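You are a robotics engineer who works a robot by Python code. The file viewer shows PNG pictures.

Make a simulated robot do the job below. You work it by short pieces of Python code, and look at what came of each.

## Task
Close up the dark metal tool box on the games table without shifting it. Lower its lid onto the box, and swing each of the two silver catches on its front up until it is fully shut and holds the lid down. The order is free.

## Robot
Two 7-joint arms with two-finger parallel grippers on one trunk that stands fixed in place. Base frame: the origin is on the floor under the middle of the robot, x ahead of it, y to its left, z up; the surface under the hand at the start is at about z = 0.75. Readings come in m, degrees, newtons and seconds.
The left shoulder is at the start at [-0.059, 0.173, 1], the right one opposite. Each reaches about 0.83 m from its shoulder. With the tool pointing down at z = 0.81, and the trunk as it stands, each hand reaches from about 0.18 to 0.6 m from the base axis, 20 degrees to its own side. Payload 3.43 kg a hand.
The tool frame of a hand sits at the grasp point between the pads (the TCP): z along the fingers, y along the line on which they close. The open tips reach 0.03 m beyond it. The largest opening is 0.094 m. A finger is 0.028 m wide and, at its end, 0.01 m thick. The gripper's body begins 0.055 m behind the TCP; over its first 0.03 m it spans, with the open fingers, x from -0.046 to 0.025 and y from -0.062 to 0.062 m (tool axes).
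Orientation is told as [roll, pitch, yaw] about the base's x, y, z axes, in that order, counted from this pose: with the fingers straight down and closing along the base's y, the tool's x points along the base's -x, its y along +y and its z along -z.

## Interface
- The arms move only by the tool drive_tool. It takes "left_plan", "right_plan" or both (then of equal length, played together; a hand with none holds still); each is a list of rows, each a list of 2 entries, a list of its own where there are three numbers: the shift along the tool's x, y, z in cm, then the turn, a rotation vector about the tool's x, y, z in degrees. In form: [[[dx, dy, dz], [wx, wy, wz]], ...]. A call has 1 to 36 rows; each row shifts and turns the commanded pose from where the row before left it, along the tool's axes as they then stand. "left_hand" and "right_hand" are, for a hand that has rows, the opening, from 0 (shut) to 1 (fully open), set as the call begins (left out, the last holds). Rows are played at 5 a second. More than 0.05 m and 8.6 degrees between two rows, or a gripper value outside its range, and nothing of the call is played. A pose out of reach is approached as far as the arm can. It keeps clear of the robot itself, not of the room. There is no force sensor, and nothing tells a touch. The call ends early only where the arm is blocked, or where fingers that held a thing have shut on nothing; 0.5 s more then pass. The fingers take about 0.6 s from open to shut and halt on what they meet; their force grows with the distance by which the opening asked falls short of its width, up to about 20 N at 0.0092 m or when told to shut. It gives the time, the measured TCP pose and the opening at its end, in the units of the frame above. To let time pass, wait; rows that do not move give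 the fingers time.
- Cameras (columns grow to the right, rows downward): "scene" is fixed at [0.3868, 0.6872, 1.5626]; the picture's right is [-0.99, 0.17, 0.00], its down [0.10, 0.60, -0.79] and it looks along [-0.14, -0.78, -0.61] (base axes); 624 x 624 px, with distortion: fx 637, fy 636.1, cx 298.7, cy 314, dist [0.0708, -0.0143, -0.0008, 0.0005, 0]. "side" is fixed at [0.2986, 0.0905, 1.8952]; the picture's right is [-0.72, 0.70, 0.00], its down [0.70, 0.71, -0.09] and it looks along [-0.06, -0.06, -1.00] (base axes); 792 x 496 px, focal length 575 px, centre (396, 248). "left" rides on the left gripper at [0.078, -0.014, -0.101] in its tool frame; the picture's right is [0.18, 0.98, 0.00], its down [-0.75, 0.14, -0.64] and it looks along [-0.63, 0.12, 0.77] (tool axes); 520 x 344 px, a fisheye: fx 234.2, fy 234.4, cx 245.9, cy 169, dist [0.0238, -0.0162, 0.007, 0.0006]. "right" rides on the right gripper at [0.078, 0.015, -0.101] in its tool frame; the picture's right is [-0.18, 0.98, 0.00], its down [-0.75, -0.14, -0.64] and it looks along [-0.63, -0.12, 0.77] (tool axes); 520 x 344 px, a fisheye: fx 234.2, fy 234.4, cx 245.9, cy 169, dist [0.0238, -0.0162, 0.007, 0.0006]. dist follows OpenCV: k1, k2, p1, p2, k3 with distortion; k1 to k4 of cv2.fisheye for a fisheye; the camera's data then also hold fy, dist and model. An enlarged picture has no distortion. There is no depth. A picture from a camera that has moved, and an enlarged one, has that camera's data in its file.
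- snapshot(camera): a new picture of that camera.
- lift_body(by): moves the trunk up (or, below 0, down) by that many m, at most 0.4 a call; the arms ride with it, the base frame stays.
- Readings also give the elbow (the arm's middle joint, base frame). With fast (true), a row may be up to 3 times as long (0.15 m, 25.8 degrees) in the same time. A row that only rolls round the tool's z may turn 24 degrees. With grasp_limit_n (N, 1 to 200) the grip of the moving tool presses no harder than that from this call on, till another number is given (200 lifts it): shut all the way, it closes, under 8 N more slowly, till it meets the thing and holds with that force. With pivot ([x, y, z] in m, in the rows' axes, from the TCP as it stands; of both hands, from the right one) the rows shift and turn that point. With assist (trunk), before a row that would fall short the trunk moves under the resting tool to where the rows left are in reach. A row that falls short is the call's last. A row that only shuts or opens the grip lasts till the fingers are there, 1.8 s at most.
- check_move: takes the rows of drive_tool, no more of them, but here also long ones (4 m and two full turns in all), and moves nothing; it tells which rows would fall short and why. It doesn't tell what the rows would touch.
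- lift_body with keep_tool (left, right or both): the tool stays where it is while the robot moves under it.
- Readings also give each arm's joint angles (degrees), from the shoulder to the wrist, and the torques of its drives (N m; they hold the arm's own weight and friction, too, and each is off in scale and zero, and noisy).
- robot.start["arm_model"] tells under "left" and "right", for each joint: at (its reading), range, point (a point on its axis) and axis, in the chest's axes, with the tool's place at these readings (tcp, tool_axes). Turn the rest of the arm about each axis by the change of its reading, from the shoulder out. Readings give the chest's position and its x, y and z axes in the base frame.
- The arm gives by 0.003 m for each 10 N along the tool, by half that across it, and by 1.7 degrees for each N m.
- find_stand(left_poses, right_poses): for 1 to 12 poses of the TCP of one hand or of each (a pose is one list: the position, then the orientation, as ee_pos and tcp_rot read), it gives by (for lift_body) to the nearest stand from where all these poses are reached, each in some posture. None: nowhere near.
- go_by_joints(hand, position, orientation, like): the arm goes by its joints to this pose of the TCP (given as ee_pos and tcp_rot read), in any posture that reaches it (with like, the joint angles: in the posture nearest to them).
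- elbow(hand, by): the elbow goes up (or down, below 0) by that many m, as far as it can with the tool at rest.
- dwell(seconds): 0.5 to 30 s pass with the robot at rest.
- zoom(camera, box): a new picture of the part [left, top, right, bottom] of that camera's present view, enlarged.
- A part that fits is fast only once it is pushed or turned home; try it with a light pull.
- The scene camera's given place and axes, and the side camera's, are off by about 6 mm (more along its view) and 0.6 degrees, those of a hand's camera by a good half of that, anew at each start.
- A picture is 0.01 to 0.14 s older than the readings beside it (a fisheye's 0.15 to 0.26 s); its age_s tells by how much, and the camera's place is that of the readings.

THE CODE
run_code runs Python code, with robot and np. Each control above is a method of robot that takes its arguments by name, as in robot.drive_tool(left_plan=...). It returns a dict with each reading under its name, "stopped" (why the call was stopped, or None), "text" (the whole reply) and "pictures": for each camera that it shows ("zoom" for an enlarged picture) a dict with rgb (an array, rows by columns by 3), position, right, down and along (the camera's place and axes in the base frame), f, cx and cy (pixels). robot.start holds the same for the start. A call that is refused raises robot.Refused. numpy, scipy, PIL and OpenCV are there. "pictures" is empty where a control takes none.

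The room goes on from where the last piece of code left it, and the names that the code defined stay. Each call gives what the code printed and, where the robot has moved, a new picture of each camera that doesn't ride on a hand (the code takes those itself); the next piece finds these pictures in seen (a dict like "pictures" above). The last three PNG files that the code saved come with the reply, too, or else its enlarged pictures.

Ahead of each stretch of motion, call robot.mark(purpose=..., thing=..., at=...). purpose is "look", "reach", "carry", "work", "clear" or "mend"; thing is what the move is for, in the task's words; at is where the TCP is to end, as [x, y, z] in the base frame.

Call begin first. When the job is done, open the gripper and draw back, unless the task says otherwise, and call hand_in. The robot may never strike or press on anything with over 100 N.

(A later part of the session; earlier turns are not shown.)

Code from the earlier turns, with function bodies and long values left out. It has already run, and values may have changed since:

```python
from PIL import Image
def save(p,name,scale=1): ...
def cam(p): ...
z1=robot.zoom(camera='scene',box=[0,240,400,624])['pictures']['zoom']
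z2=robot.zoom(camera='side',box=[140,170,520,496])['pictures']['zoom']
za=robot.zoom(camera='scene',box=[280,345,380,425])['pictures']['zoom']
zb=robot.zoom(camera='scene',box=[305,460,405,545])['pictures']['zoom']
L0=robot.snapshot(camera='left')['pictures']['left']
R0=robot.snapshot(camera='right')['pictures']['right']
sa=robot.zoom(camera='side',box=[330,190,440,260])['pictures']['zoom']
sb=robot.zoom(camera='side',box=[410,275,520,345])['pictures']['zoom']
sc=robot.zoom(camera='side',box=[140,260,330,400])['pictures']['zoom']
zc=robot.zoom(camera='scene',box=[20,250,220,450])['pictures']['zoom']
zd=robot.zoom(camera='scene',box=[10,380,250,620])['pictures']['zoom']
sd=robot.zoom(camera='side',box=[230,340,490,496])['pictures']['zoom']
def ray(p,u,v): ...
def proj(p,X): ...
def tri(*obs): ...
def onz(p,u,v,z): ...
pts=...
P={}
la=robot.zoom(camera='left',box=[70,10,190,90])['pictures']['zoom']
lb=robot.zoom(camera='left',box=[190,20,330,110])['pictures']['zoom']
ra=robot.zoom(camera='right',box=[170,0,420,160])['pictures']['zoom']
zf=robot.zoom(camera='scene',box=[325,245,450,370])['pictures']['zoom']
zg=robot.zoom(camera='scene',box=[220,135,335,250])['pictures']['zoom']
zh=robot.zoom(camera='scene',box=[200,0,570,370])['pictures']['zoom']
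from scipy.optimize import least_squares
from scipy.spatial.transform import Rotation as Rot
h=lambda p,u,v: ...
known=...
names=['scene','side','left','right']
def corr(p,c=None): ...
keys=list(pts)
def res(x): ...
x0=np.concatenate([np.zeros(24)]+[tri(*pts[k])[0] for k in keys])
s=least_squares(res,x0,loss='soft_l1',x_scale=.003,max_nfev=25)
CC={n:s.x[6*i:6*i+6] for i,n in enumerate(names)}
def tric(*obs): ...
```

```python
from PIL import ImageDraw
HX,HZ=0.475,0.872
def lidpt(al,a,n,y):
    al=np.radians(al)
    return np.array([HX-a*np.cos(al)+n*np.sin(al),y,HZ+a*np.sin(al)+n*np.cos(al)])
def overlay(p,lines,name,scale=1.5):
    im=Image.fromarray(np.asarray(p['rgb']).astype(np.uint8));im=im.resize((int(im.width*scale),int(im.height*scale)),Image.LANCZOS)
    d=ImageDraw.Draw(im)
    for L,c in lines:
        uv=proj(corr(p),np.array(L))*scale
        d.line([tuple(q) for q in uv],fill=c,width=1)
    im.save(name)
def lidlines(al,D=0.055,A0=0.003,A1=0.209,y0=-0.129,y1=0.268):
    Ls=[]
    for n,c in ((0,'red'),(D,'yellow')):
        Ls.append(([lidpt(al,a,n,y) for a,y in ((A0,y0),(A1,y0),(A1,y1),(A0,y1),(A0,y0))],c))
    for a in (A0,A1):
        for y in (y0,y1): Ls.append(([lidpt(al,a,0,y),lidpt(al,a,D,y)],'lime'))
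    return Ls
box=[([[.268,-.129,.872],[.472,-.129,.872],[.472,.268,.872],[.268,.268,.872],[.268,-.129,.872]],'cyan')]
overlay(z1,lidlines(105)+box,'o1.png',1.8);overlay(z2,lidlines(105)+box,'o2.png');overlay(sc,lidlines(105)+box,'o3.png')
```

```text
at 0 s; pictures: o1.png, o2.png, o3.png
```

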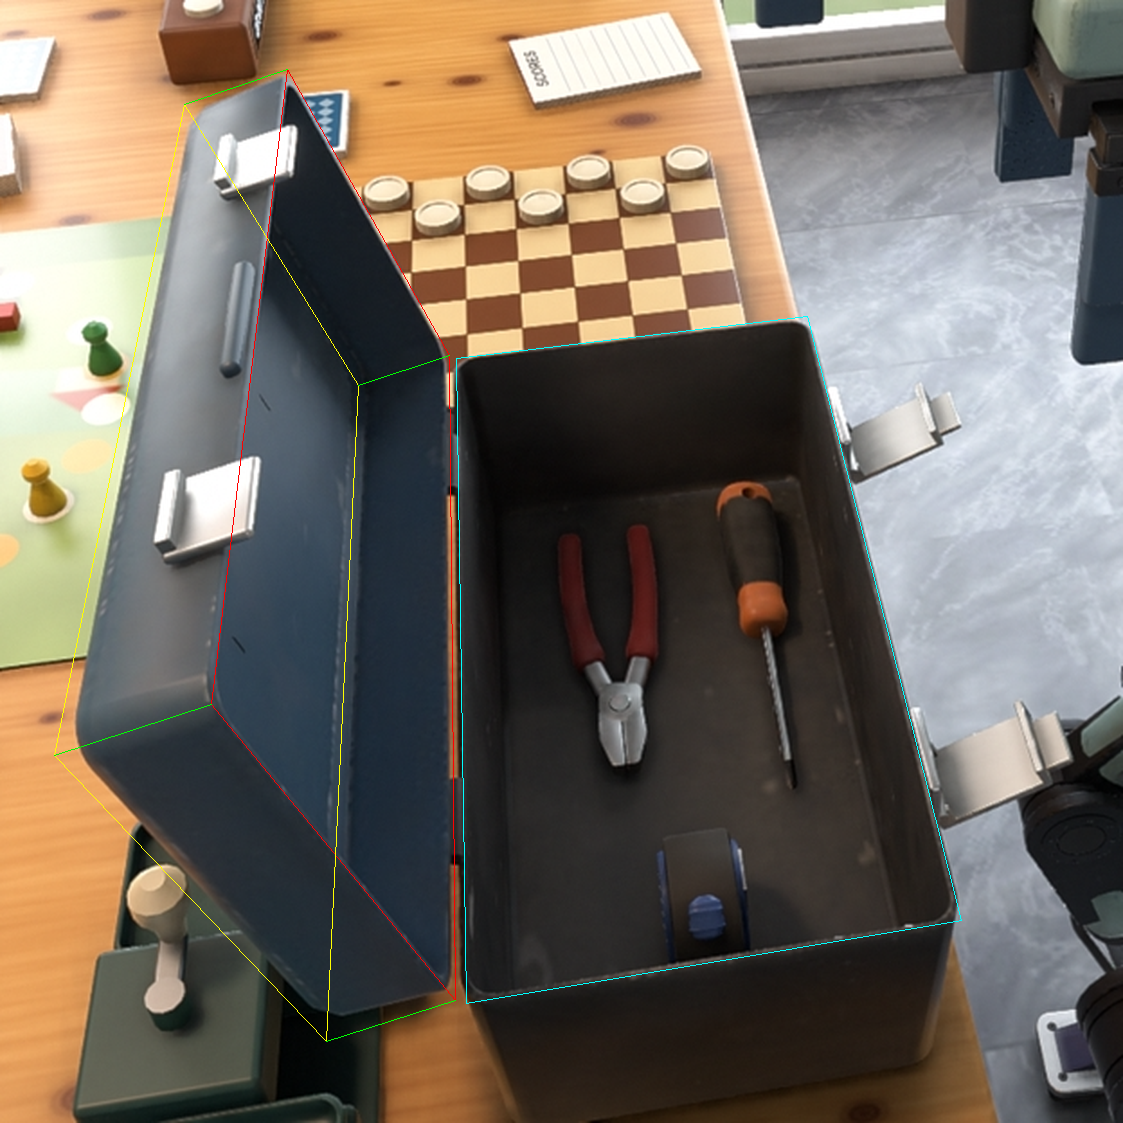

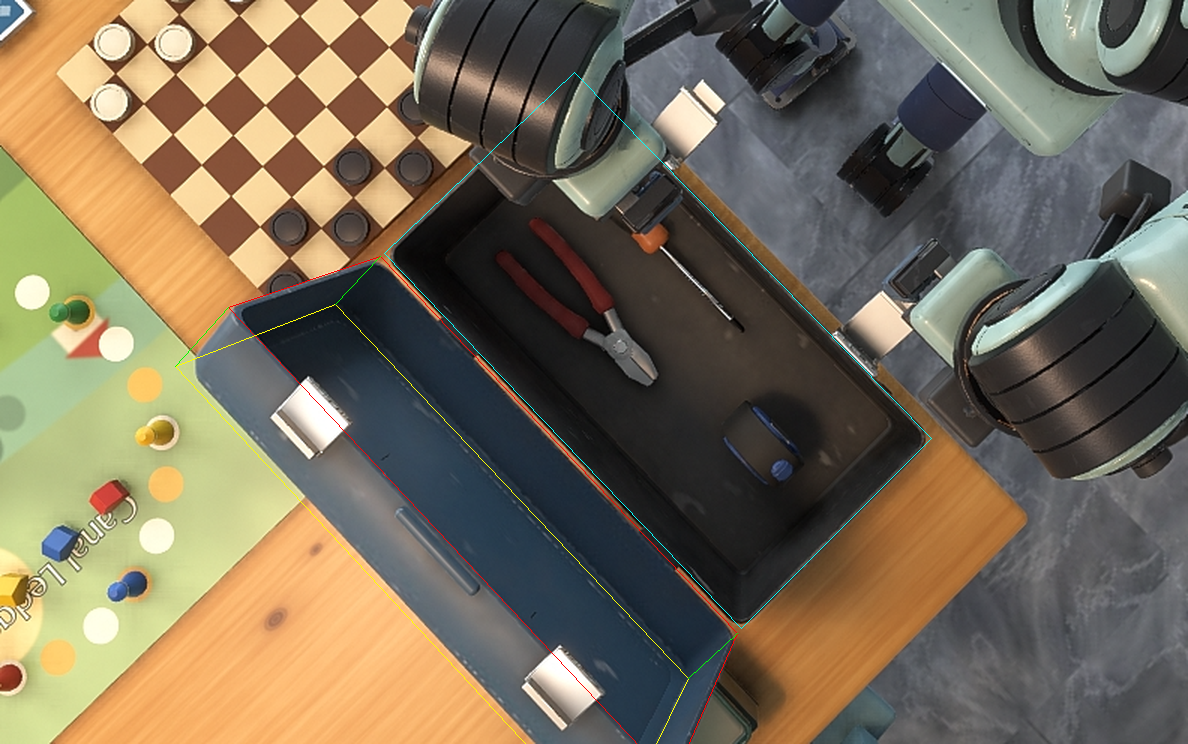

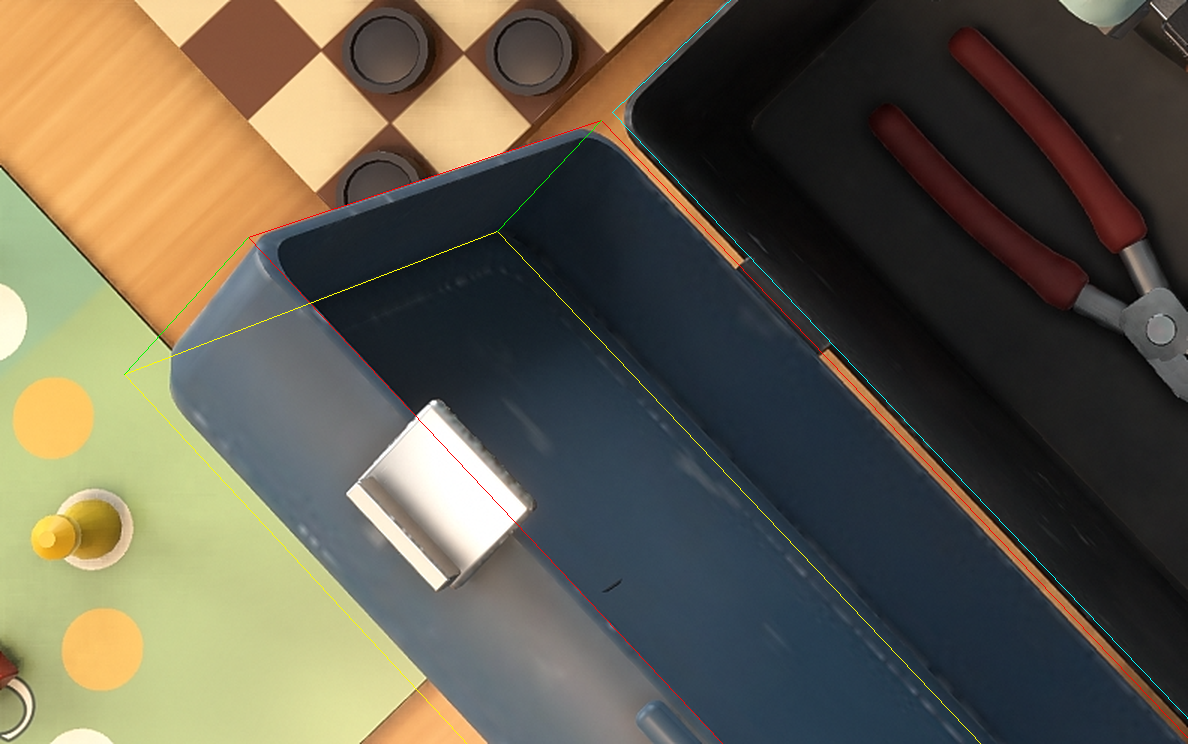

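```python
R0m=np.diag([-1.,1,-1])
def rpy2R(r): return Rot.from_euler('xyz',r,degrees=True).as_matrix()@R0m
def R2rpy(R): return Rot.from_matrix(R@R0m).as_euler('xyz',degrees=True)
ST=dict(robot.start)
def pose(hand): return np.array(ST[hand+'_ee_pos'],float),rpy2R(ST[hand+'_tcp_rot'])
def rows(p0,R0_,way):
    out=[]
    for p,R in way:
        out.append([(R0_.T@(p-p0)*100).tolist(),np.degrees(Rot.from_matrix(R0_.T@R).as_rotvec()).tolist()]);p0,R0_=p,R
    return out
def Rc(phi,yaw,head=0,roll=0):
    # yaw about tool axis first, then tip leans forward by phi, then heading
    return (Rot.from_euler('z',head,degrees=True)*Rot.from_euler('y',-phi,degrees=True)*Rot.from_euler('x',roll,degrees=True)*Rot.from_euler('z',yaw,degrees=True)).as_matrix()@R0m
def cage(al,phi,y):
    c=lidpt(al,0.209,0.027,y);z=np.array([np.sin(np.radians(phi)),0,-np.cos(np.radians(phi))])
    return c+0.0*z
for hand in ('left','right'):
  for yaw in (90,-90):
    way=[(cage(105,22,.07)+[-.02,0,.06],Rc(22,yaw))]+[(cage(al,ph,.07),Rc(ph,yaw)) for al,ph in ((105,22),(80,25),(60,32),(40,40),(20,43),(2,45))]
    r=robot.check_move(**{hand+'_plan':rows(*pose(hand),way)})
    print(hand,yaw,r['text'],'\n')
print(r.keys())
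```

```text
left 90 left hand would fall short: row 6, 7 (row 6: the arm would meet the robot's body; short by 0.024 m and 1.0 degrees; the last pose is in reach with the trunk moved by -0.1 m; with assist the robot looks for a place from which the rows are in reach) 

left -90 left hand would fall short: row 4, 5, 6, 7 (row 4: the arm would meet the other arm; short by 0.024 m and 2.0 degrees; the last pose is in reach with the trunk moved by -0.1 m; with assist the robot looks for a place from which the rows are in reach) 

right 90 right hand would fall short: row 1, 2 (row 1: the arm is stretched; short by 0.075 m and 25.0 degrees; another posture of the arm reaches the last pose; with assist the robot looks for a place from which the rows are in reach) 

right -90 right hand would fall short: row 1, 2, 6, 7 (row 1: the arm is stretched; short by 0.056 m and 19.0 degrees; another posture of the arm reaches the last pose; with assist the robot looks for a place from which the rows are in reach) 

dict_keys(['stopped', 'text', 'right hand would fall short', 'pictures'])
at 0 s; pictures: scene, side
```

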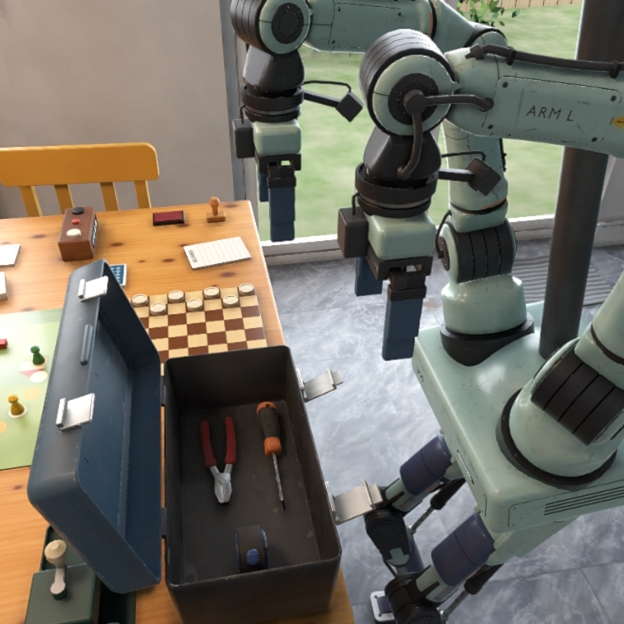

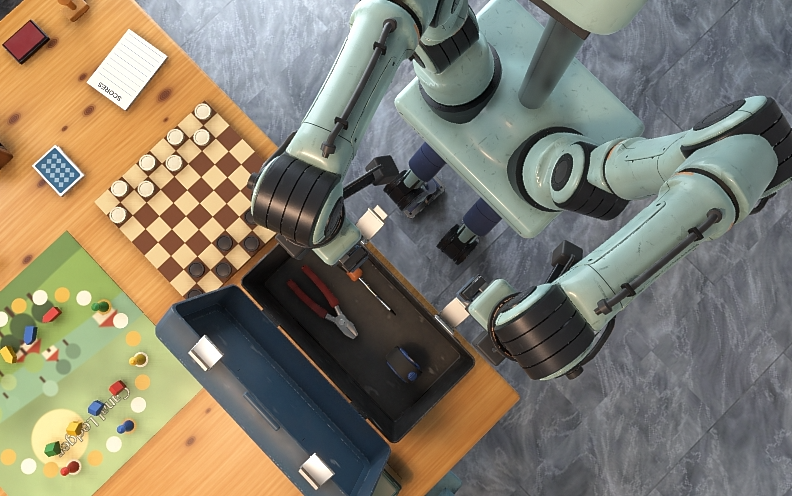

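```python
def frame(z,y):
    z=np.array(z,float);z/=np.linalg.norm(z);y=np.array(y,float);y=y-z*(y@z);y/=np.linalg.norm(y)
    return np.stack([np.cross(y,z),y,z],1)
def side(al,th,sgn,a=0.18,y=-0.13,sy=1):
    ah=lidpt(al,1,0,0)-lidpt(al,0,0,0);nh=lidpt(al,0,1,0)-lidpt(al,0,0,0)
    z=np.cos(np.radians(th))*np.array([0,sy,0])-np.sin(np.radians(th))*ah
    return lidpt(al,a,0.027,y),frame(z,sgn*nh)
for sgn in (1,-1):
  for th in (0,20,40):
    p,R=side(105,th,sgn)
    way=[(p-R[:,2]*.05,R)]+[side(al,th,sgn) for al in (105,80,60,40,20,3)]
    print(sgn,th,robot.check_move(right_plan=rows(*pose('right'),way))['text'],'\n')
for hand,y,sy in (('left',.181,-1),('right',-.042,1)):
  for d in ([0,0,-1],[.2,0,-1],[.3,.5*sy,-.8],[.3,.7*sy,-.65],[.3,.85*sy,-.43]):
    R=frame(d,[0,1,0])
    way=[(np.array(t)-R[:,2]*.03,R) for t in ([.17,y,.95],[.175,y,.845],[.2,y,.85],[.235,y,.89])]
    print(hand,d,robot.check_move(**{hand+'_plan':rows(*pose(hand),way)})['text'],'\n')
```

```text
1 0 right hand would fall short: row 1, 2 (row 1: joint 6 at its end (1 is at the shoulder); short by 0.18 m and 70.0 degrees; another posture of the arm reaches the last pose; with assist the robot looks for a place from which the rows are in reach) 

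1 20 right hand would fall short: row 1, 2 (row 1: joint 6 at its end (1 is at the shoulder); short by 0.191 m and 68.0 degrees; another posture of the arm reaches the last pose; with assist the robot looks for a place from which the rows are in reach) 

1 40 right hand would fall short: row 1, 2, 3 (row 1: joint 6 at its end (1 is at the shoulder); short by 0.189 m and 64.0 degrees; another posture of the arm reaches the last pose; with assist the robot looks for a place from which the rows are in reach) 

-1 0 right hand would fall short: row 1, 2 (row 1: the arm is stretched; short by 0.014 m and 5.0 degrees; another posture of the arm reaches the last pose; with assist the robot looks for a place from which the rows are in reach) 

-1 20 right hand would fall short: row 1, 2 (row 1: the arm is stretched; short by 0.04 m and 13.0 degrees; another posture of the arm reaches the last pose; with assist the robot looks for a place from which the rows are in reach) 

-1 40 right hand would fall short: row 1, 2, 3 (row 1: the arm is stretched; short by 0.07 m and 21.0 degrees; another posture of the arm reaches the last pose; with assist the robot looks for a place from which the rows are in reach) 

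left [0, 0, -1] every row is in reach 

left [0.2, 0, -1] left hand would fall short: row 2, 3 (row 2: joint 4 at its end (1 is at the shoulder); short by 0.09 m and 0.0 degrees; another posture of the arm reaches the last pose; with assist the robot looks for a place from which the rows are in reach) 

left [0.3, -0.5, -0.8] left hand would fall short: row 2, 3 (row 2: joint 4 at its end (1 is at the shoulder); short by 0.106 m and 0.0 degrees; another posture of the arm reaches the last pose; with assist the robot looks for a place from which the rows are in reach) 

left [0.3, -0.7, -0.65] left hand would fall short: row 2 (row 2: joint 4 at its end (1 is at the shoulder); short by 0.071 m and 0.0 degrees; another posture of the arm reaches the last pose; with assist the robot looks for a place from which the rows are in reach) 

left [0.3, -0.85, -0.43] every row is in reach 

right [0, 0, -1] every row is in reach 

right [0.2, 0, -1] right hand would fall short: row 2 (row 2: joint 4 at its end (1 is at the shoulder); short by 0.011 m and 0.0 degrees; another posture of the arm reaches the last pose; with assist the robot looks for a place from which the rows are in reach) 

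right [0.3, 0.5, -0.8] right hand would fall short: row 1, 2, 3, 4 (row 1: joint 4 at its end (1 is at the shoulder); short by 0.027 m and 4.0 degrees; the last pose is in reach with the trunk moved by -0.05 m; with assist the robot looks for a place from which the rows are in reach) 

right [0.3, 0.7, -0.65] right hand would fall short: row 1, 2, 3, 4 (row 1: joint 4 at its end (1 is at the shoulder); short by 0.044 m and 8.0 degrees; the last pose is in reach with the trunk moved by -0.05 m; with assist the robot looks for a place from which the rows are in reach) 

right [0.3, 0.85, -0.43] right hand would fall short: row 1, 2, 3, 4 (row 1: joint 4 at its end (1 is at the shoulder); short by 0.064 m and 15.0 degrees; the last pose is in reach with the trunk moved by -0.05 m; with assist the robot looks for a place from which the rows are in reach)
at 0 s; pictures: scene, side
```

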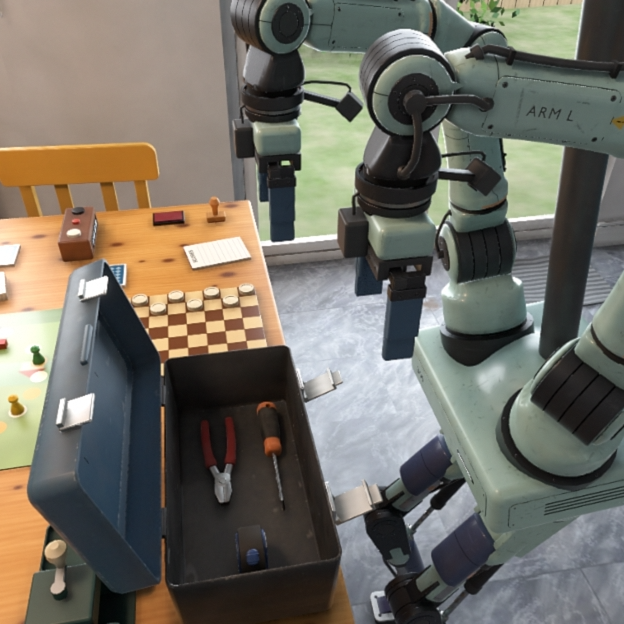

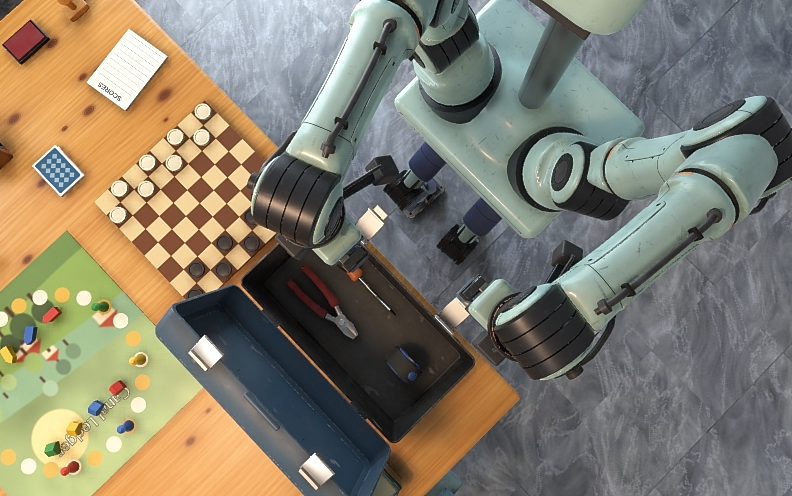

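```python
from scipy.interpolate import PchipInterpolator, CubicSpline
from scipy.spatial.transform import Slerp
def ony(p,u,v,y):
    o,d=ray(corr(p),u,v);return o+d*(y-o[1])/d[1]
for n,(u,v) in {'root outer':(160,421),'end outer':(353,333),'end inner':(349,319),'hook root':(341,333),'hook top in':(322,308),'hook top out':(336,302)}.items(): print(n,ony(za,u,v,-0.0222))
for n,(u,v) in {'root outer':(198,455),'root inner':(226,432),'end outer':(438,353),'hook root':(419,351),'hook top in':(401,326),'hook top out':(416,320)}.items(): print(n,ony(zb,u,v,0.201))
YL=0.055
def ax(phi):
    s,c=np.sin(np.radians(phi)),np.cos(np.radians(phi));return np.array([s,0,-c]),np.array([c,0,s])
def cage(al,phi,dz=0.0,du=0.0):
    z,u=ax(phi);return lidpt(al,0.208,0.027,YL)+dz*z+du*u,Rc(phi,90)
def fromI(x,zz,phi,w=0.094):
    z,u=ax(phi);return np.array([x,YL,zz])+u*w/2-0.03*z,Rc(phi,90)
def ease(n): 
    t=np.arange(1,n+1)/n;return t*t*(3-2*t)
def bez(Ps,t):
    Ps=[np.array(p,float) for p in Ps]
    while len(Ps)>1: Ps=[a*(1-t)+b*t for a,b in zip(Ps,Ps[1:])]
    return Ps[0]
for ph in (28,32,36):
    p0,Ra=pose('right');pg,Rg=cage(105,ph,-0.008);z,u=ax(ph)
    pre=pg-0.055*z
    sl=Slerp([0,1],Rot.from_matrix([Ra,Rg]))
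    way=[(bez([p0,p0+[.07,.04,0],pre-.04*z,pre],t),sl(t).as_matrix()) for t in ease(18)]
    way+=[(pg,Rg)]+[cage(al,f) for al,f in ((90,ph),(75,ph),(60,35),(45,42),(30,47),(15,48))]+[fromI(x,zz,48) for x,zz in ((.276,.894),(.269,.877),(.264,.86),(.25,.87))]
    print(ph,robot.check_move(right_plan=rows(p0,Ra,way))['text'])
```

```text
root outer [ 0.2589 -0.0222  0.8381]
end outer [ 0.2098 -0.0222  0.8602]
end inner [ 0.2109 -0.0222  0.8652]
hook root [ 0.2129 -0.0222  0.8607]
hook top in [ 0.218  -0.0222  0.8702]
hook top out [ 0.2144 -0.0222  0.8717]
root outer [0.2594 0.201  0.8369]
root inner [0.2537 0.201  0.8434]
end outer [0.2095 0.201  0.8593]
hook root [0.2136 0.201  0.861 ]
hook top in [0.218  0.201  0.8704]
hook top out [0.215  0.201  0.8717]
28 right hand would fall short: row 12, 13, 14 (row 12: the arm is stretched; short by 0.021 m and 7.0 degrees; another posture of the arm reaches the last pose; with assist the robot looks for a place from which the rows are in reach)
32 every row is in reach
36 every row is in reach
at 0 s; pictures: scene, side
```

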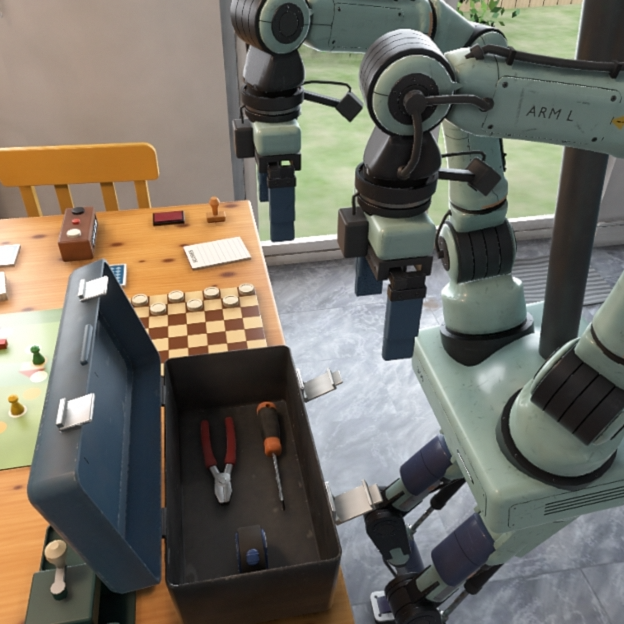

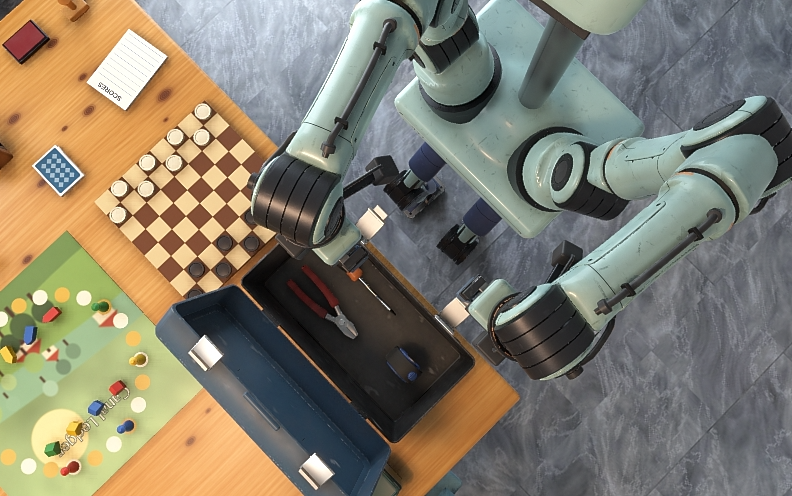

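```python
def lidprofile(G=True,rnd=True):
    pr=[(0.208,n) for n in np.linspace(0,.046,47)]+[(0.205,n) for n in np.linspace(0,.05,30)]
    pr+=[(0.2+.008*np.cos(t),.046+.008*np.sin(t)) for t in np.linspace(0,np.pi/2,10)] if rnd else [(0.208,.054),(0.208,.05),(0.204,.054)]
    pr+=[(a,n) for a in np.linspace(.2,.003,200) for n in (.054,.051)]
    if G: pr+=[(0.2125+.0045*np.cos(t),.0055+.0045*np.sin(t)) for t in np.linspace(0,2*np.pi,20)]
    return np.array(pr)
def lidw(al,pr):
    al=np.radians(al);a,n=pr.T
    return np.stack([HX-a*np.cos(al)+n*np.sin(al),0*a+YL,HZ+a*np.sin(al)+n*np.cos(al)],1)
def hit(X,p,R,w):
    q=(X-p)@R;y=np.abs(q[:,1]);z=q[:,2]
    m=((y>w/2)&(y<w/2+.011)&(z<.03)&(z>-.055))|((y<.062)&(z<-.055)&(z>-.1))
    return q[m]
def slack(al,p,R,w,pr):
    c=[a for a in al+np.array([0,1,-1,2,-2,3,-3,4,-4,5,-5]) if not len(hit(lidw(a,pr),p,R,w))]
    if not c: return None
    o=[]
    for s in (-1,1):
        a=c[0]
        for i in range(150):
            a+=s*.2;q=hit(lidw(a,pr),p,R,w)
            if len(q): break
        o+=[round(float(a),1),round(float(30-q[0,2]*1000),1) if len(q) else None]
    return o
W1=0.066
K1=[(105,35,.018,0),(99,35,.018,-.004),(90,34,.016,-.006),(75,33,.012,-.004),(60,35,.007,0),(42,46,.004,0)]
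for k in K1: print(k,cage(*k)[0],slack(k[0],*cage(*k),W1,lidprofile()),slack(k[0],*cage(*k),W1,lidprofile(False,False)))
K2=[(42,cage(42,46,.004)),(30,cage(30,48,.006)),(18,cage(18,48,.007,.012)),(9,fromI(.279,.893,48)),(5,fromI(.273,.883,48)),(2,fromI(.269,.877,48)),(1,fromI(.265,.872,48)),(0,fromI(.2635,.863,48))]
for a,k in K2: print(a,k[0],slack(a,*k,.094,lidprofile()),slack(a,*k,.094,lidprofile(False,False)))
```

```text
(105, 35, 0.018, 0) [0.5652 0.055  1.0512] [101.6, 0.7, 135.0, None] [101.6, 0.7, 135.0, None]
(99, 35, 0.018, -0.004) [0.5413 0.055  1.0562] [93.2, 78.2, 106.4, 7.2] [93.2, 78.2, 104.4, 11.5]
(90, 34, 0.016, -0.006) [0.506  0.055  1.0634] [85.0, 68.0, 93.4, 21.3] [85.0, 68.0, 92.0, 25.2]
(75, 33, 0.012, -0.004) [0.4504 0.055  1.0677] [71.8, 50.7, 76.8, 25.1] [71.8, 50.7, 76.2, 31.2]
(60, 35, 0.007, 0) [0.3984 0.055  1.0599] [58.2, 39.8, 62.2, 27.9] [58.2, 39.8, 61.8, 32.3]
(42, 46, 0.004, 0) [0.3414 0.055  1.0285] [40.2, 32.7, 43.6, 7.7] [40.2, 32.7, 43.6, 7.7]
42 [0.3414 0.055  1.0285] [36.4, 31.4, 47.8, 23.9] [36.4, 31.4, 47.6, 29.4]
30 [0.3128 0.055  0.9954] [24.2, 29.2, 34.0, 0.2] [24.0, 24.8, 34.0, 0.2]
18 [0.2988 0.055  0.9662] [15.2, 27.2, 22.6, 0.6] [14.8, 21.0, 22.6, 0.6]
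9 [0.2882 0.055  0.948 ] [9.0, 21.5, 15.0, 0.7] [8.2, 13.1, 15.0, 0.7]
5 [0.2822 0.055  0.938 ] [5.2, 14.2, 10.8, 0.9] [4.2, 6.9, 10.8, 0.9]
2 [0.2782 0.055  0.932 ] [2.8, 11.2, 8.2, 0.3] [1.8, 2.4, 8.2, 0.3]
1 [0.2742 0.055  0.927 ] [0.6, 6.3, 6.2, 0.0] [-8.2, 0.1, 6.2, 0.0]
0 [0.2727 0.055  0.918 ] [-2.2, 4.2, 2.8, 0.4] [-13.6, 0.2, 2.8, 0.4]
at 0 s; pictures: none, as the robot has not moved
```

```python
CMD={hd:pose(hd) for hd in ('left','right')}
def go(left=None,right=None,check=False,**kw):
    for hd,w in (('left',left),('right',right)):
        if w is not None:
            r=rows(*CMD[hd],w);kw[hd+'_plan']=r
            print(hd,len(r),'rows; max step',round(max(np.linalg.norm(a) for a,b in r),2),round(max(np.linalg.norm(b) for a,b in r),2))
    t=robot.check_move(**{k:v for k,v in kw.items() if k.endswith('_plan')})['text']
    if check or 'fall short' in t:
        print(t);return None
    r=robot.drive_tool(**kw);ST.update(r);print(r['text'])
    for hd,w in (('left',left),('right',right)):
        if w is not None:
            CMD[hd]=w[-1] if r['stopped'] is None else pose(hd)
            print(hd,'error mm',(pose(hd)[0]-w[-1][0])*1000,'deg',np.degrees(Rot.from_matrix(pose(hd)[1]@w[-1][1].T).as_rotvec()))
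    return r
p0,Ra=CMD['right'];pg,Rg=cage(105,35,.018,-.008);z,u=ax(35)
pre=cage(105,35,-.035,0)[0]
sl=Slerp([0,1],Rot.from_matrix([Ra,Rg]))
way=[]
for t in ease(21):
    if t<.82:
        s_=t/.82;way.append((bez([p0,p0+[.07,.04,-.01],pre-.06*z,pre],s_),sl(min(1,1-(1-s_)**1.15)).as_matrix()))
    else: way.append((pre+(pg-pre)*(t-.82)/.18,Rg))
print([len(hit(lidw(105,lidprofile(True,False)),p,R,W1)) for p,R in way])
robot.mark(purpose='reach',thing='lid of the tool box',at=pg.tolist())
r=go(right=way,right_hand=W1/.094)
```

```text
[0, 0, 0, 0, 0, 0, 0, 0, 0, 0, 0, 0, 0, 0, 0, 0, 0, 0, 0, 0, 0]
right 21 rows; max step 2.7 8.43
clock: 4.6
left_ee_pos: [0.2227, 0.1981, 1.1941]
left_tcp_rot: [0.0, 0.0, 0.0]
left_gripper_width: 0.0943
left_joint angles: [29.3, -17.8, 41.0, 89.9, -9.7, 98.8, 7.4]
left_joint torques: [-1.19, -5.35, 2.1, -3.88, 0.03, 0.1, 0.02]
left_elbow: [-0.0651, 0.2282, 1.3179]
right_ee_pos: [0.5584, 0.0546, 1.0459]
right_tcp_rot: [-34.9, 0.0, 89.9]
right_gripper_width: 0.0661
right_joint angles: [-49.9, 50.9, -38.7, 51.1, -7.6, 52.9, -63.3]
right_joint torques: [-6.33, -14.74, -0.68, -6.09, -0.25, -0.69, -0.01]
right_elbow: [0.1627, -0.0553, 1.2038]
right joints allow a turn about the tool's z of: [260.0, -120.0]
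trunk travel left (down, up): [-0.277, 0.059]
chest position: [-0.0886, 0.0, 1.0046]
chest axes: [[0.9893, 0.0, -0.1458], [0.0, 1.0, 0.0], [0.1458, 0.0, 0.9893]]
right error mm [-0.2855 -0.4    -0.6911] deg [ 0.0001  0.1    -0.1   ]
at 5 s; pictures: scene, side
```

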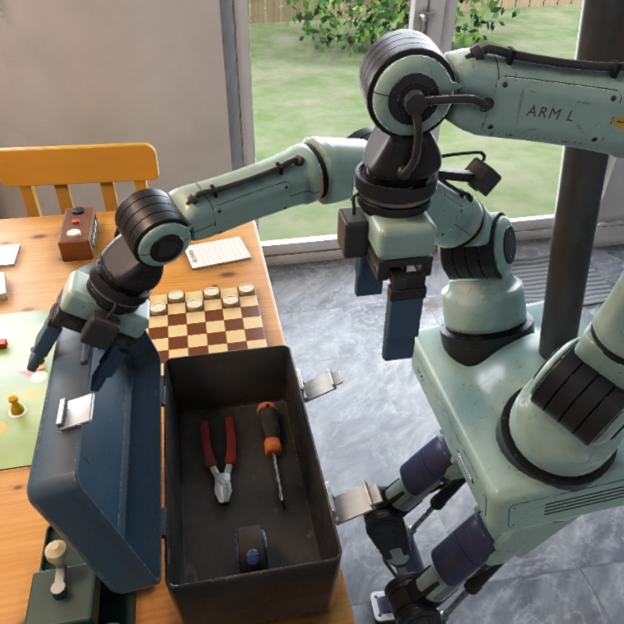

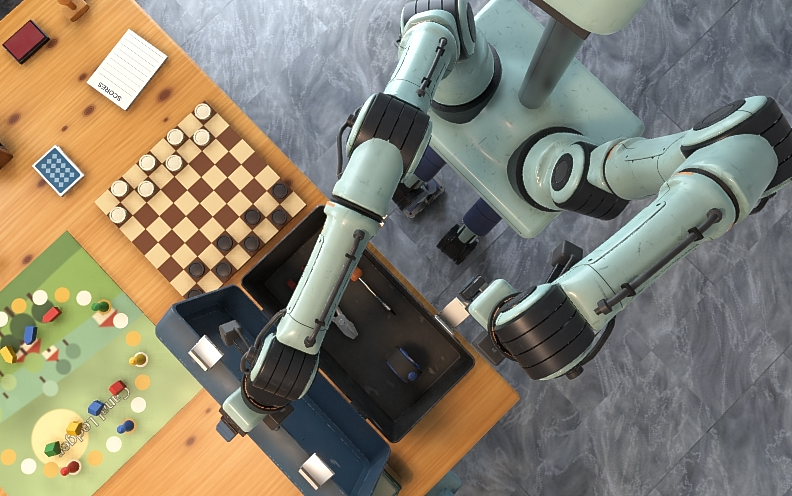

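```python
def Z(c,box,name=None,scale=1):
    p=robot.zoom(camera=c,box=box)['pictures']['zoom'];p['name']=c
    if name: save(p,name,scale)
    return p
def S(c,name=None,scale=2):
    p=robot.snapshot(camera=c)['pictures'][c];p['name']=c
    if name: save(p,name,scale)
    return p
def fingerlines(hd):
    p,R=pose(hd);w=ST[hd+'_gripper_width']/2;Ls=[]
    for s in (1,-1):
        Ls.append(([p+R@np.array(q) for q in ([.014,s*w,-.04],[.014,s*w,.03],[-.014,s*w,.03],[-.014,s*w,-.04])],'magenta'))
    return Ls
a=Z('scene',[0,270,170,440]);overlay(a,lidlines(105)+fingerlines('right'),'a.png');b=S('right','b.png')
K1=[(105,35,.018,-.008),(99,35,.018,-.015),(90,34,.015,-.013),(75,33,.011,-.006),(60,35,.006,0),(42,45,.003,0)]
for k in K1: print(k,cage(*k)[0],slack(k[0],*cage(*k),W1,lidprofile()),slack(k[0],*cage(*k),W1,lidprofile(False,False)))
```

```text
(105, 35, 0.018, -0.008) [0.5587 0.055  1.0466] [100.2, 85.2, 112.8, 2.9] [99.4, 0.5, 110.4, 8.6]
(99, 35, 0.018, -0.015) [0.5322 0.055  1.0499] [93.2, 85.2, 100.0, 26.7] [91.0, 85.4, 98.4, 31.2]
(90, 34, 0.015, -0.013) [0.4996 0.055  1.0603] [82.8, 70.6, 90.4, 27.5] [82.8, 70.6, 89.2, 32.1]
(75, 33, 0.011, -0.006) [0.4482 0.055  1.0674] [71.2, 50.3, 76.2, 26.8] [71.2, 50.3, 75.6, 31.4]
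(60, 35, 0.006, 0) [0.3978 0.055  1.0607] [58.2, 38.8, 62.2, 26.9] [58.2, 38.8, 61.8, 31.3]
(42, 45, 0.003, 0) [0.3406 0.055  1.0291] [40.2, 31.1, 43.4, 0.6] [40.2, 31.1, 43.4, 0.6]
at 5 s; pictures: a.png, b.png
```

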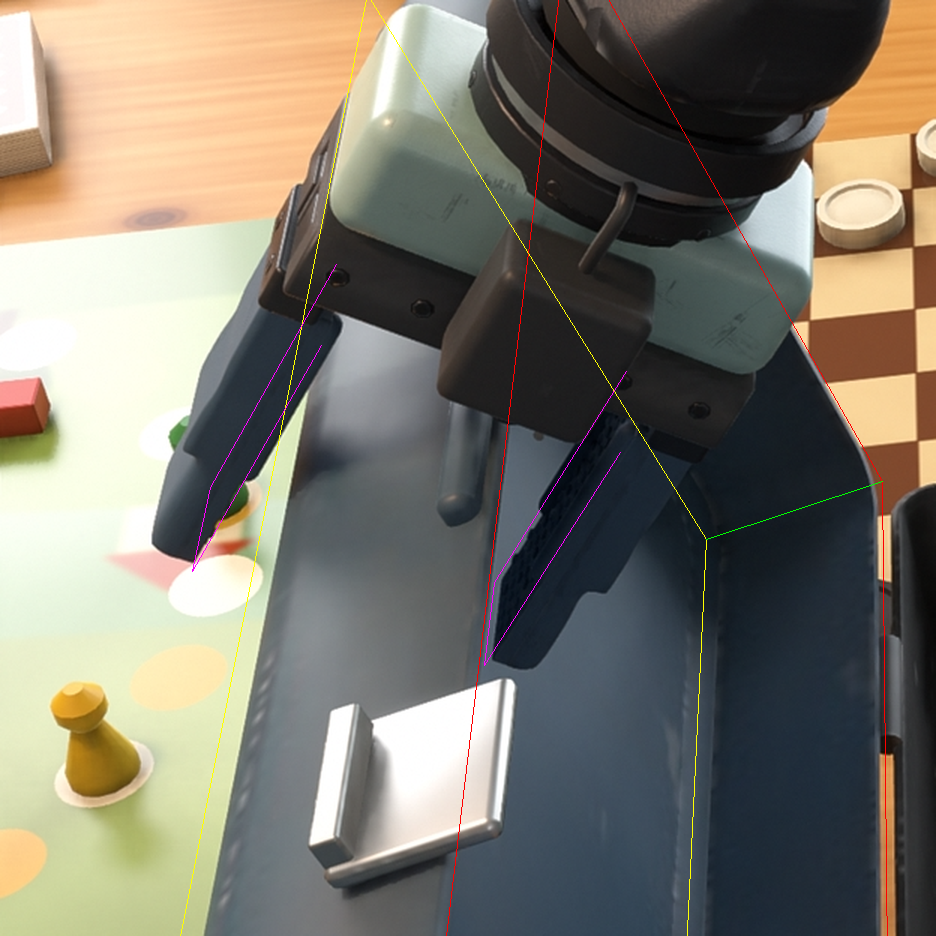

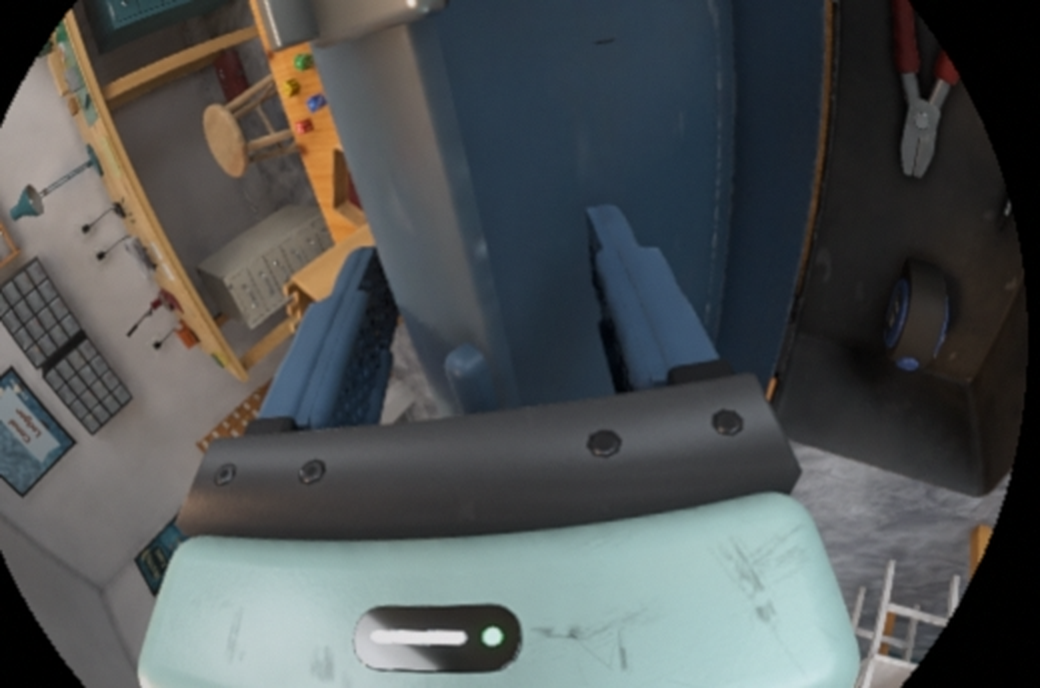

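```python
KK=np.array(K1,float);s_=np.array([0,8,17,30.5,44,62])/62
f=PchipInterpolator(s_,KK)
way=[cage(*f(t)) for t in ease(18)]
robot.mark(purpose='work',thing='lid of the tool box',at=way[-1][0].tolist())
r=go(right=way)
a=Z('scene',[100,230,420,550]);overlay(a,lidlines(42)+fingerlines('right')+box,'a.png');b=S('right','b.png');c=S('left','c.png')
```

```text
right 18 rows; max step 1.97 2.14
clock: 8.7
left_ee_pos: [0.2212, 0.196, 1.1943]
left_tcp_rot: [0.0, -0.1, 0.0]
left_gripper_width: 0.0943
left_joint angles: [29.3, -17.8, 41.0, 89.7, -9.7, 98.9, 7.4]
left_joint torques: [-1.2, -4.98, 2.12, -4.06, -0.03, 0.23, 0.1]
left_elbow: [-0.0639, 0.2254, 1.3171]
right_ee_pos: [0.3373, 0.0555, 1.0326]
right_tcp_rot: [-45.6, -0.1, 89.9]
right_gripper_width: 0.0662
right_joint angles: [-107.8, 35.0, -71.7, 117.3, -39.1, 24.7, -18.6]
right_joint torques: [-1.16, -4.65, -1.14, -3.91, -0.15, -0.33, 0.02]
right_elbow: [-0.04, -0.0781, 1.3092]
right joints allow a turn about the tool's z of: [0.0, -170.0]
trunk travel left (down, up): [-0.277, 0.059]
chest position: [-0.0901, 0.001, 1.0048]
chest axes: [[0.9894, 0.0001, -0.1453], [0.0, 1.0, 0.0005], [0.1453, -0.0005, 0.9894]]
right error mm [-3.3137  0.5     3.4772] deg [ 0.0995 -0.6001 -0.1005]
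at 9 s; pictures: scene, side, a.png, b.png, c.png
```

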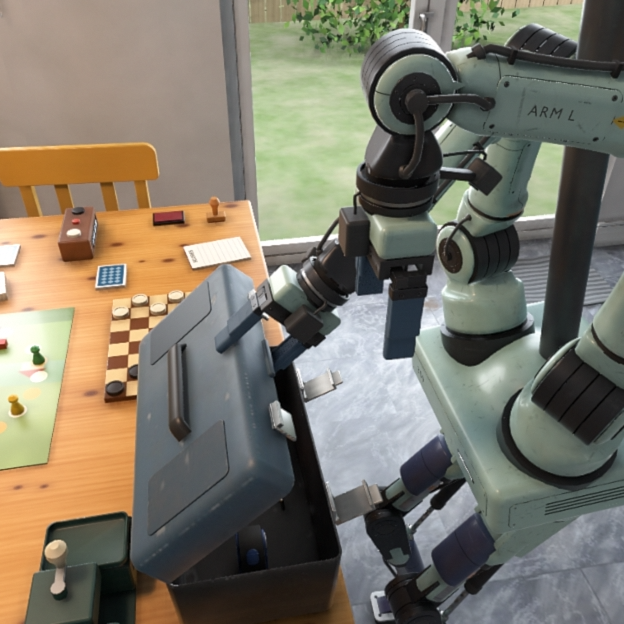

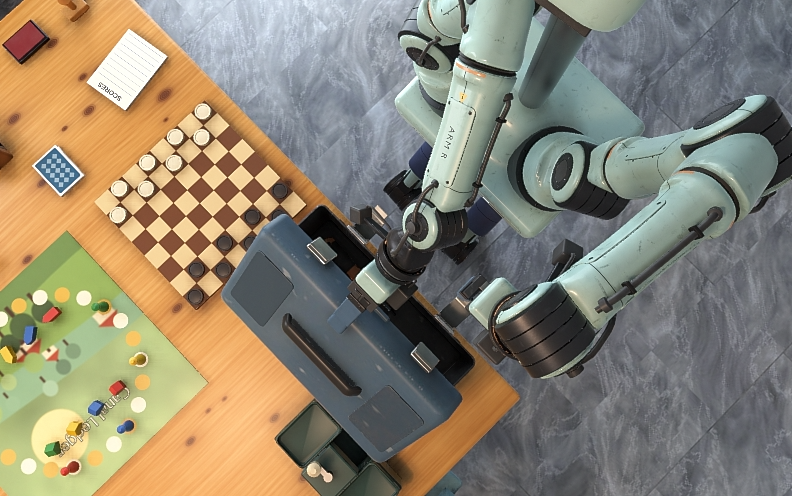

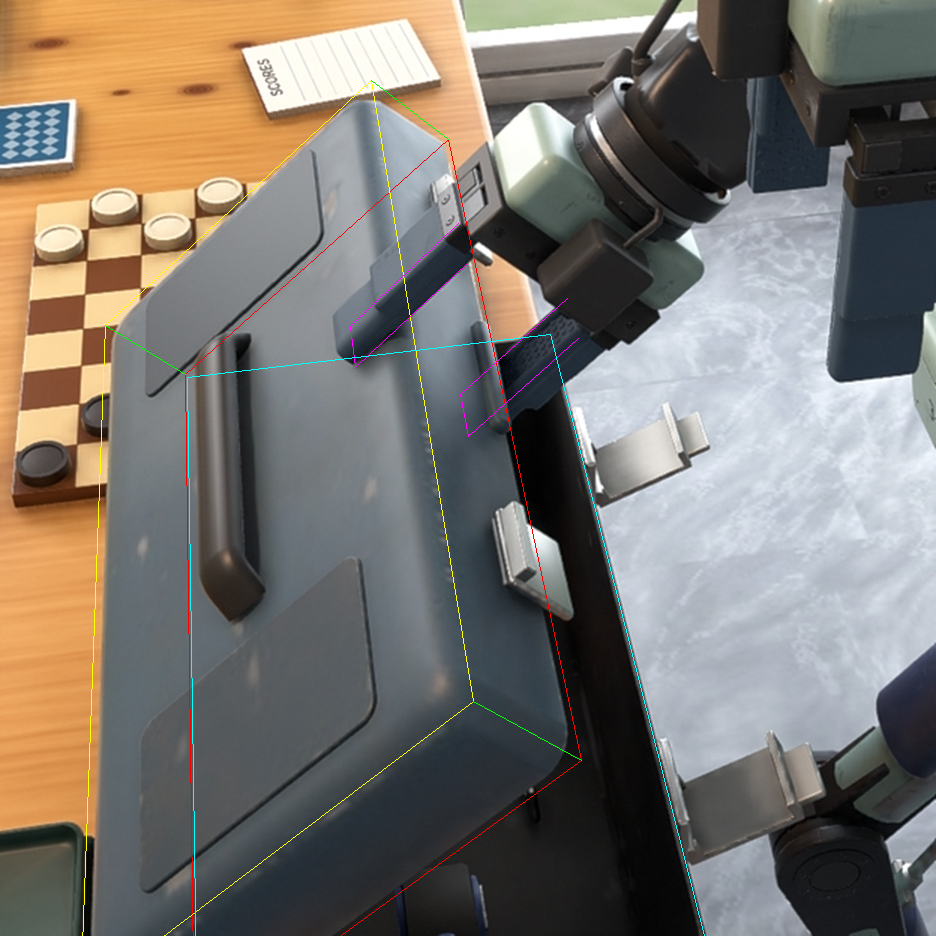

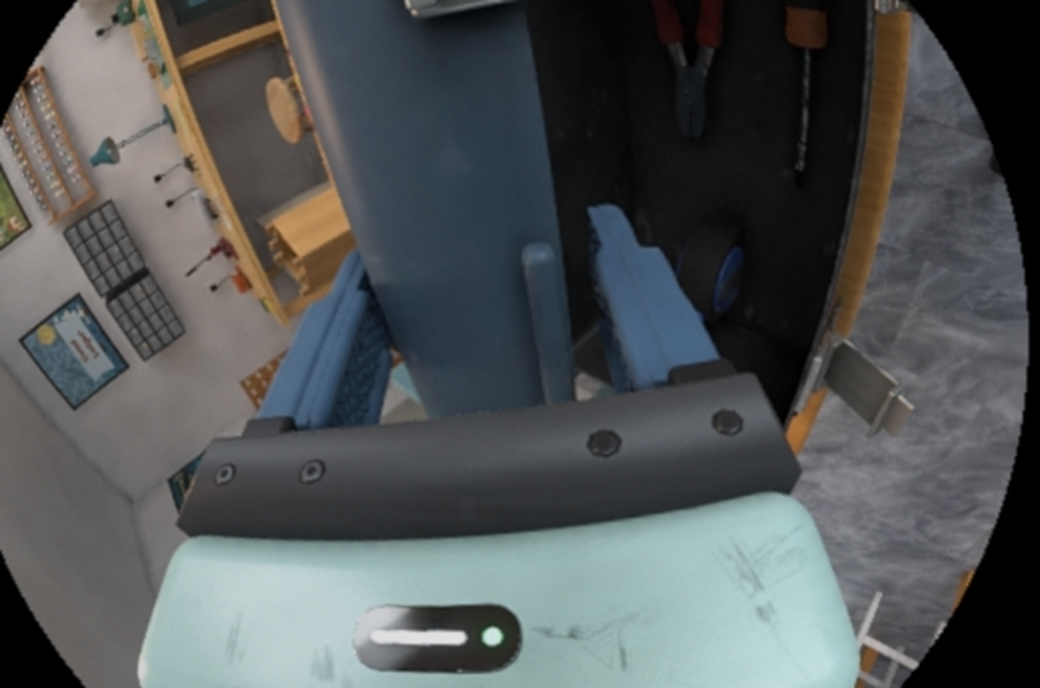

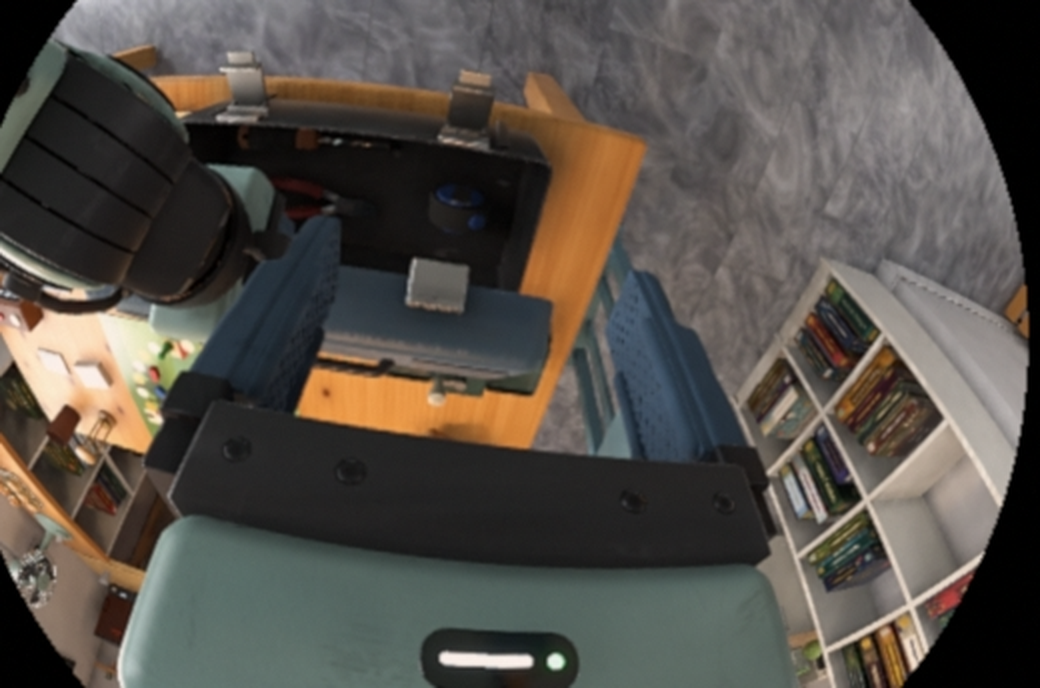

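```python
r=robot.snapshot(camera='right');print(r['text']);print(r.keys());print(cam(r['pictures']['right']));print(cam(b))
p,R=CMD['right'];print(p+R@np.array([.078,.015,-.101]))
Z('side',[400,0,660,200],'a.png');Z('scene',[400,0,624,260],'b.png')
way=[cage(30,48,.006),cage(18,48,.007,.012)]+[fromI(x,zz,48) for x,zz in ((.279,.893),(.273,.883),(.269,.877),(.265,.872),(.2635,.863),(.2635,.856))]
go(right=way,check=True)
```

```text
taken
dict_keys(['stopped', 'text', 'taken', 'pictures'])
{'position': array([ 0.2566, -0.0226,  1.0918]), 'right': array([-0.6876,  0.1847, -0.7022]), 'down': array([-0.3592,  0.754 ,  0.55  ]), 'along': array([ 0.631 ,  0.6304, -0.4521]), 'f': 234.2, 'cx': 245.9, 'cy': 169.0, 'fy': 234.4, 'dist': array([ 0.0238, -0.0162,  0.007 ,  0.0006]), 'model': 'fisheye', 'age_s': 0.189}
{'position': array([ 0.2566, -0.0226,  1.0918]), 'right': array([-0.6876,  0.1847, -0.7022]), 'down': array([-0.3592,  0.754 ,  0.55  ]), 'along': array([ 0.631 ,  0.6304, -0.4521]), 'f': 234.2, 'cx': 245.9, 'cy': 169.0, 'fy': 234.4, 'dist': array([ 0.0238, -0.0162,  0.007 ,  0.0006]), 'model': 'fisheye', 'age_s': 0.189, 'name': 'right'}
[ 0.2586 -0.023   1.0899]
right 8 rows; max step 4.37 3.0
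every row is in reach
at 9 s; pictures: scene, side, a.png, b.png
```

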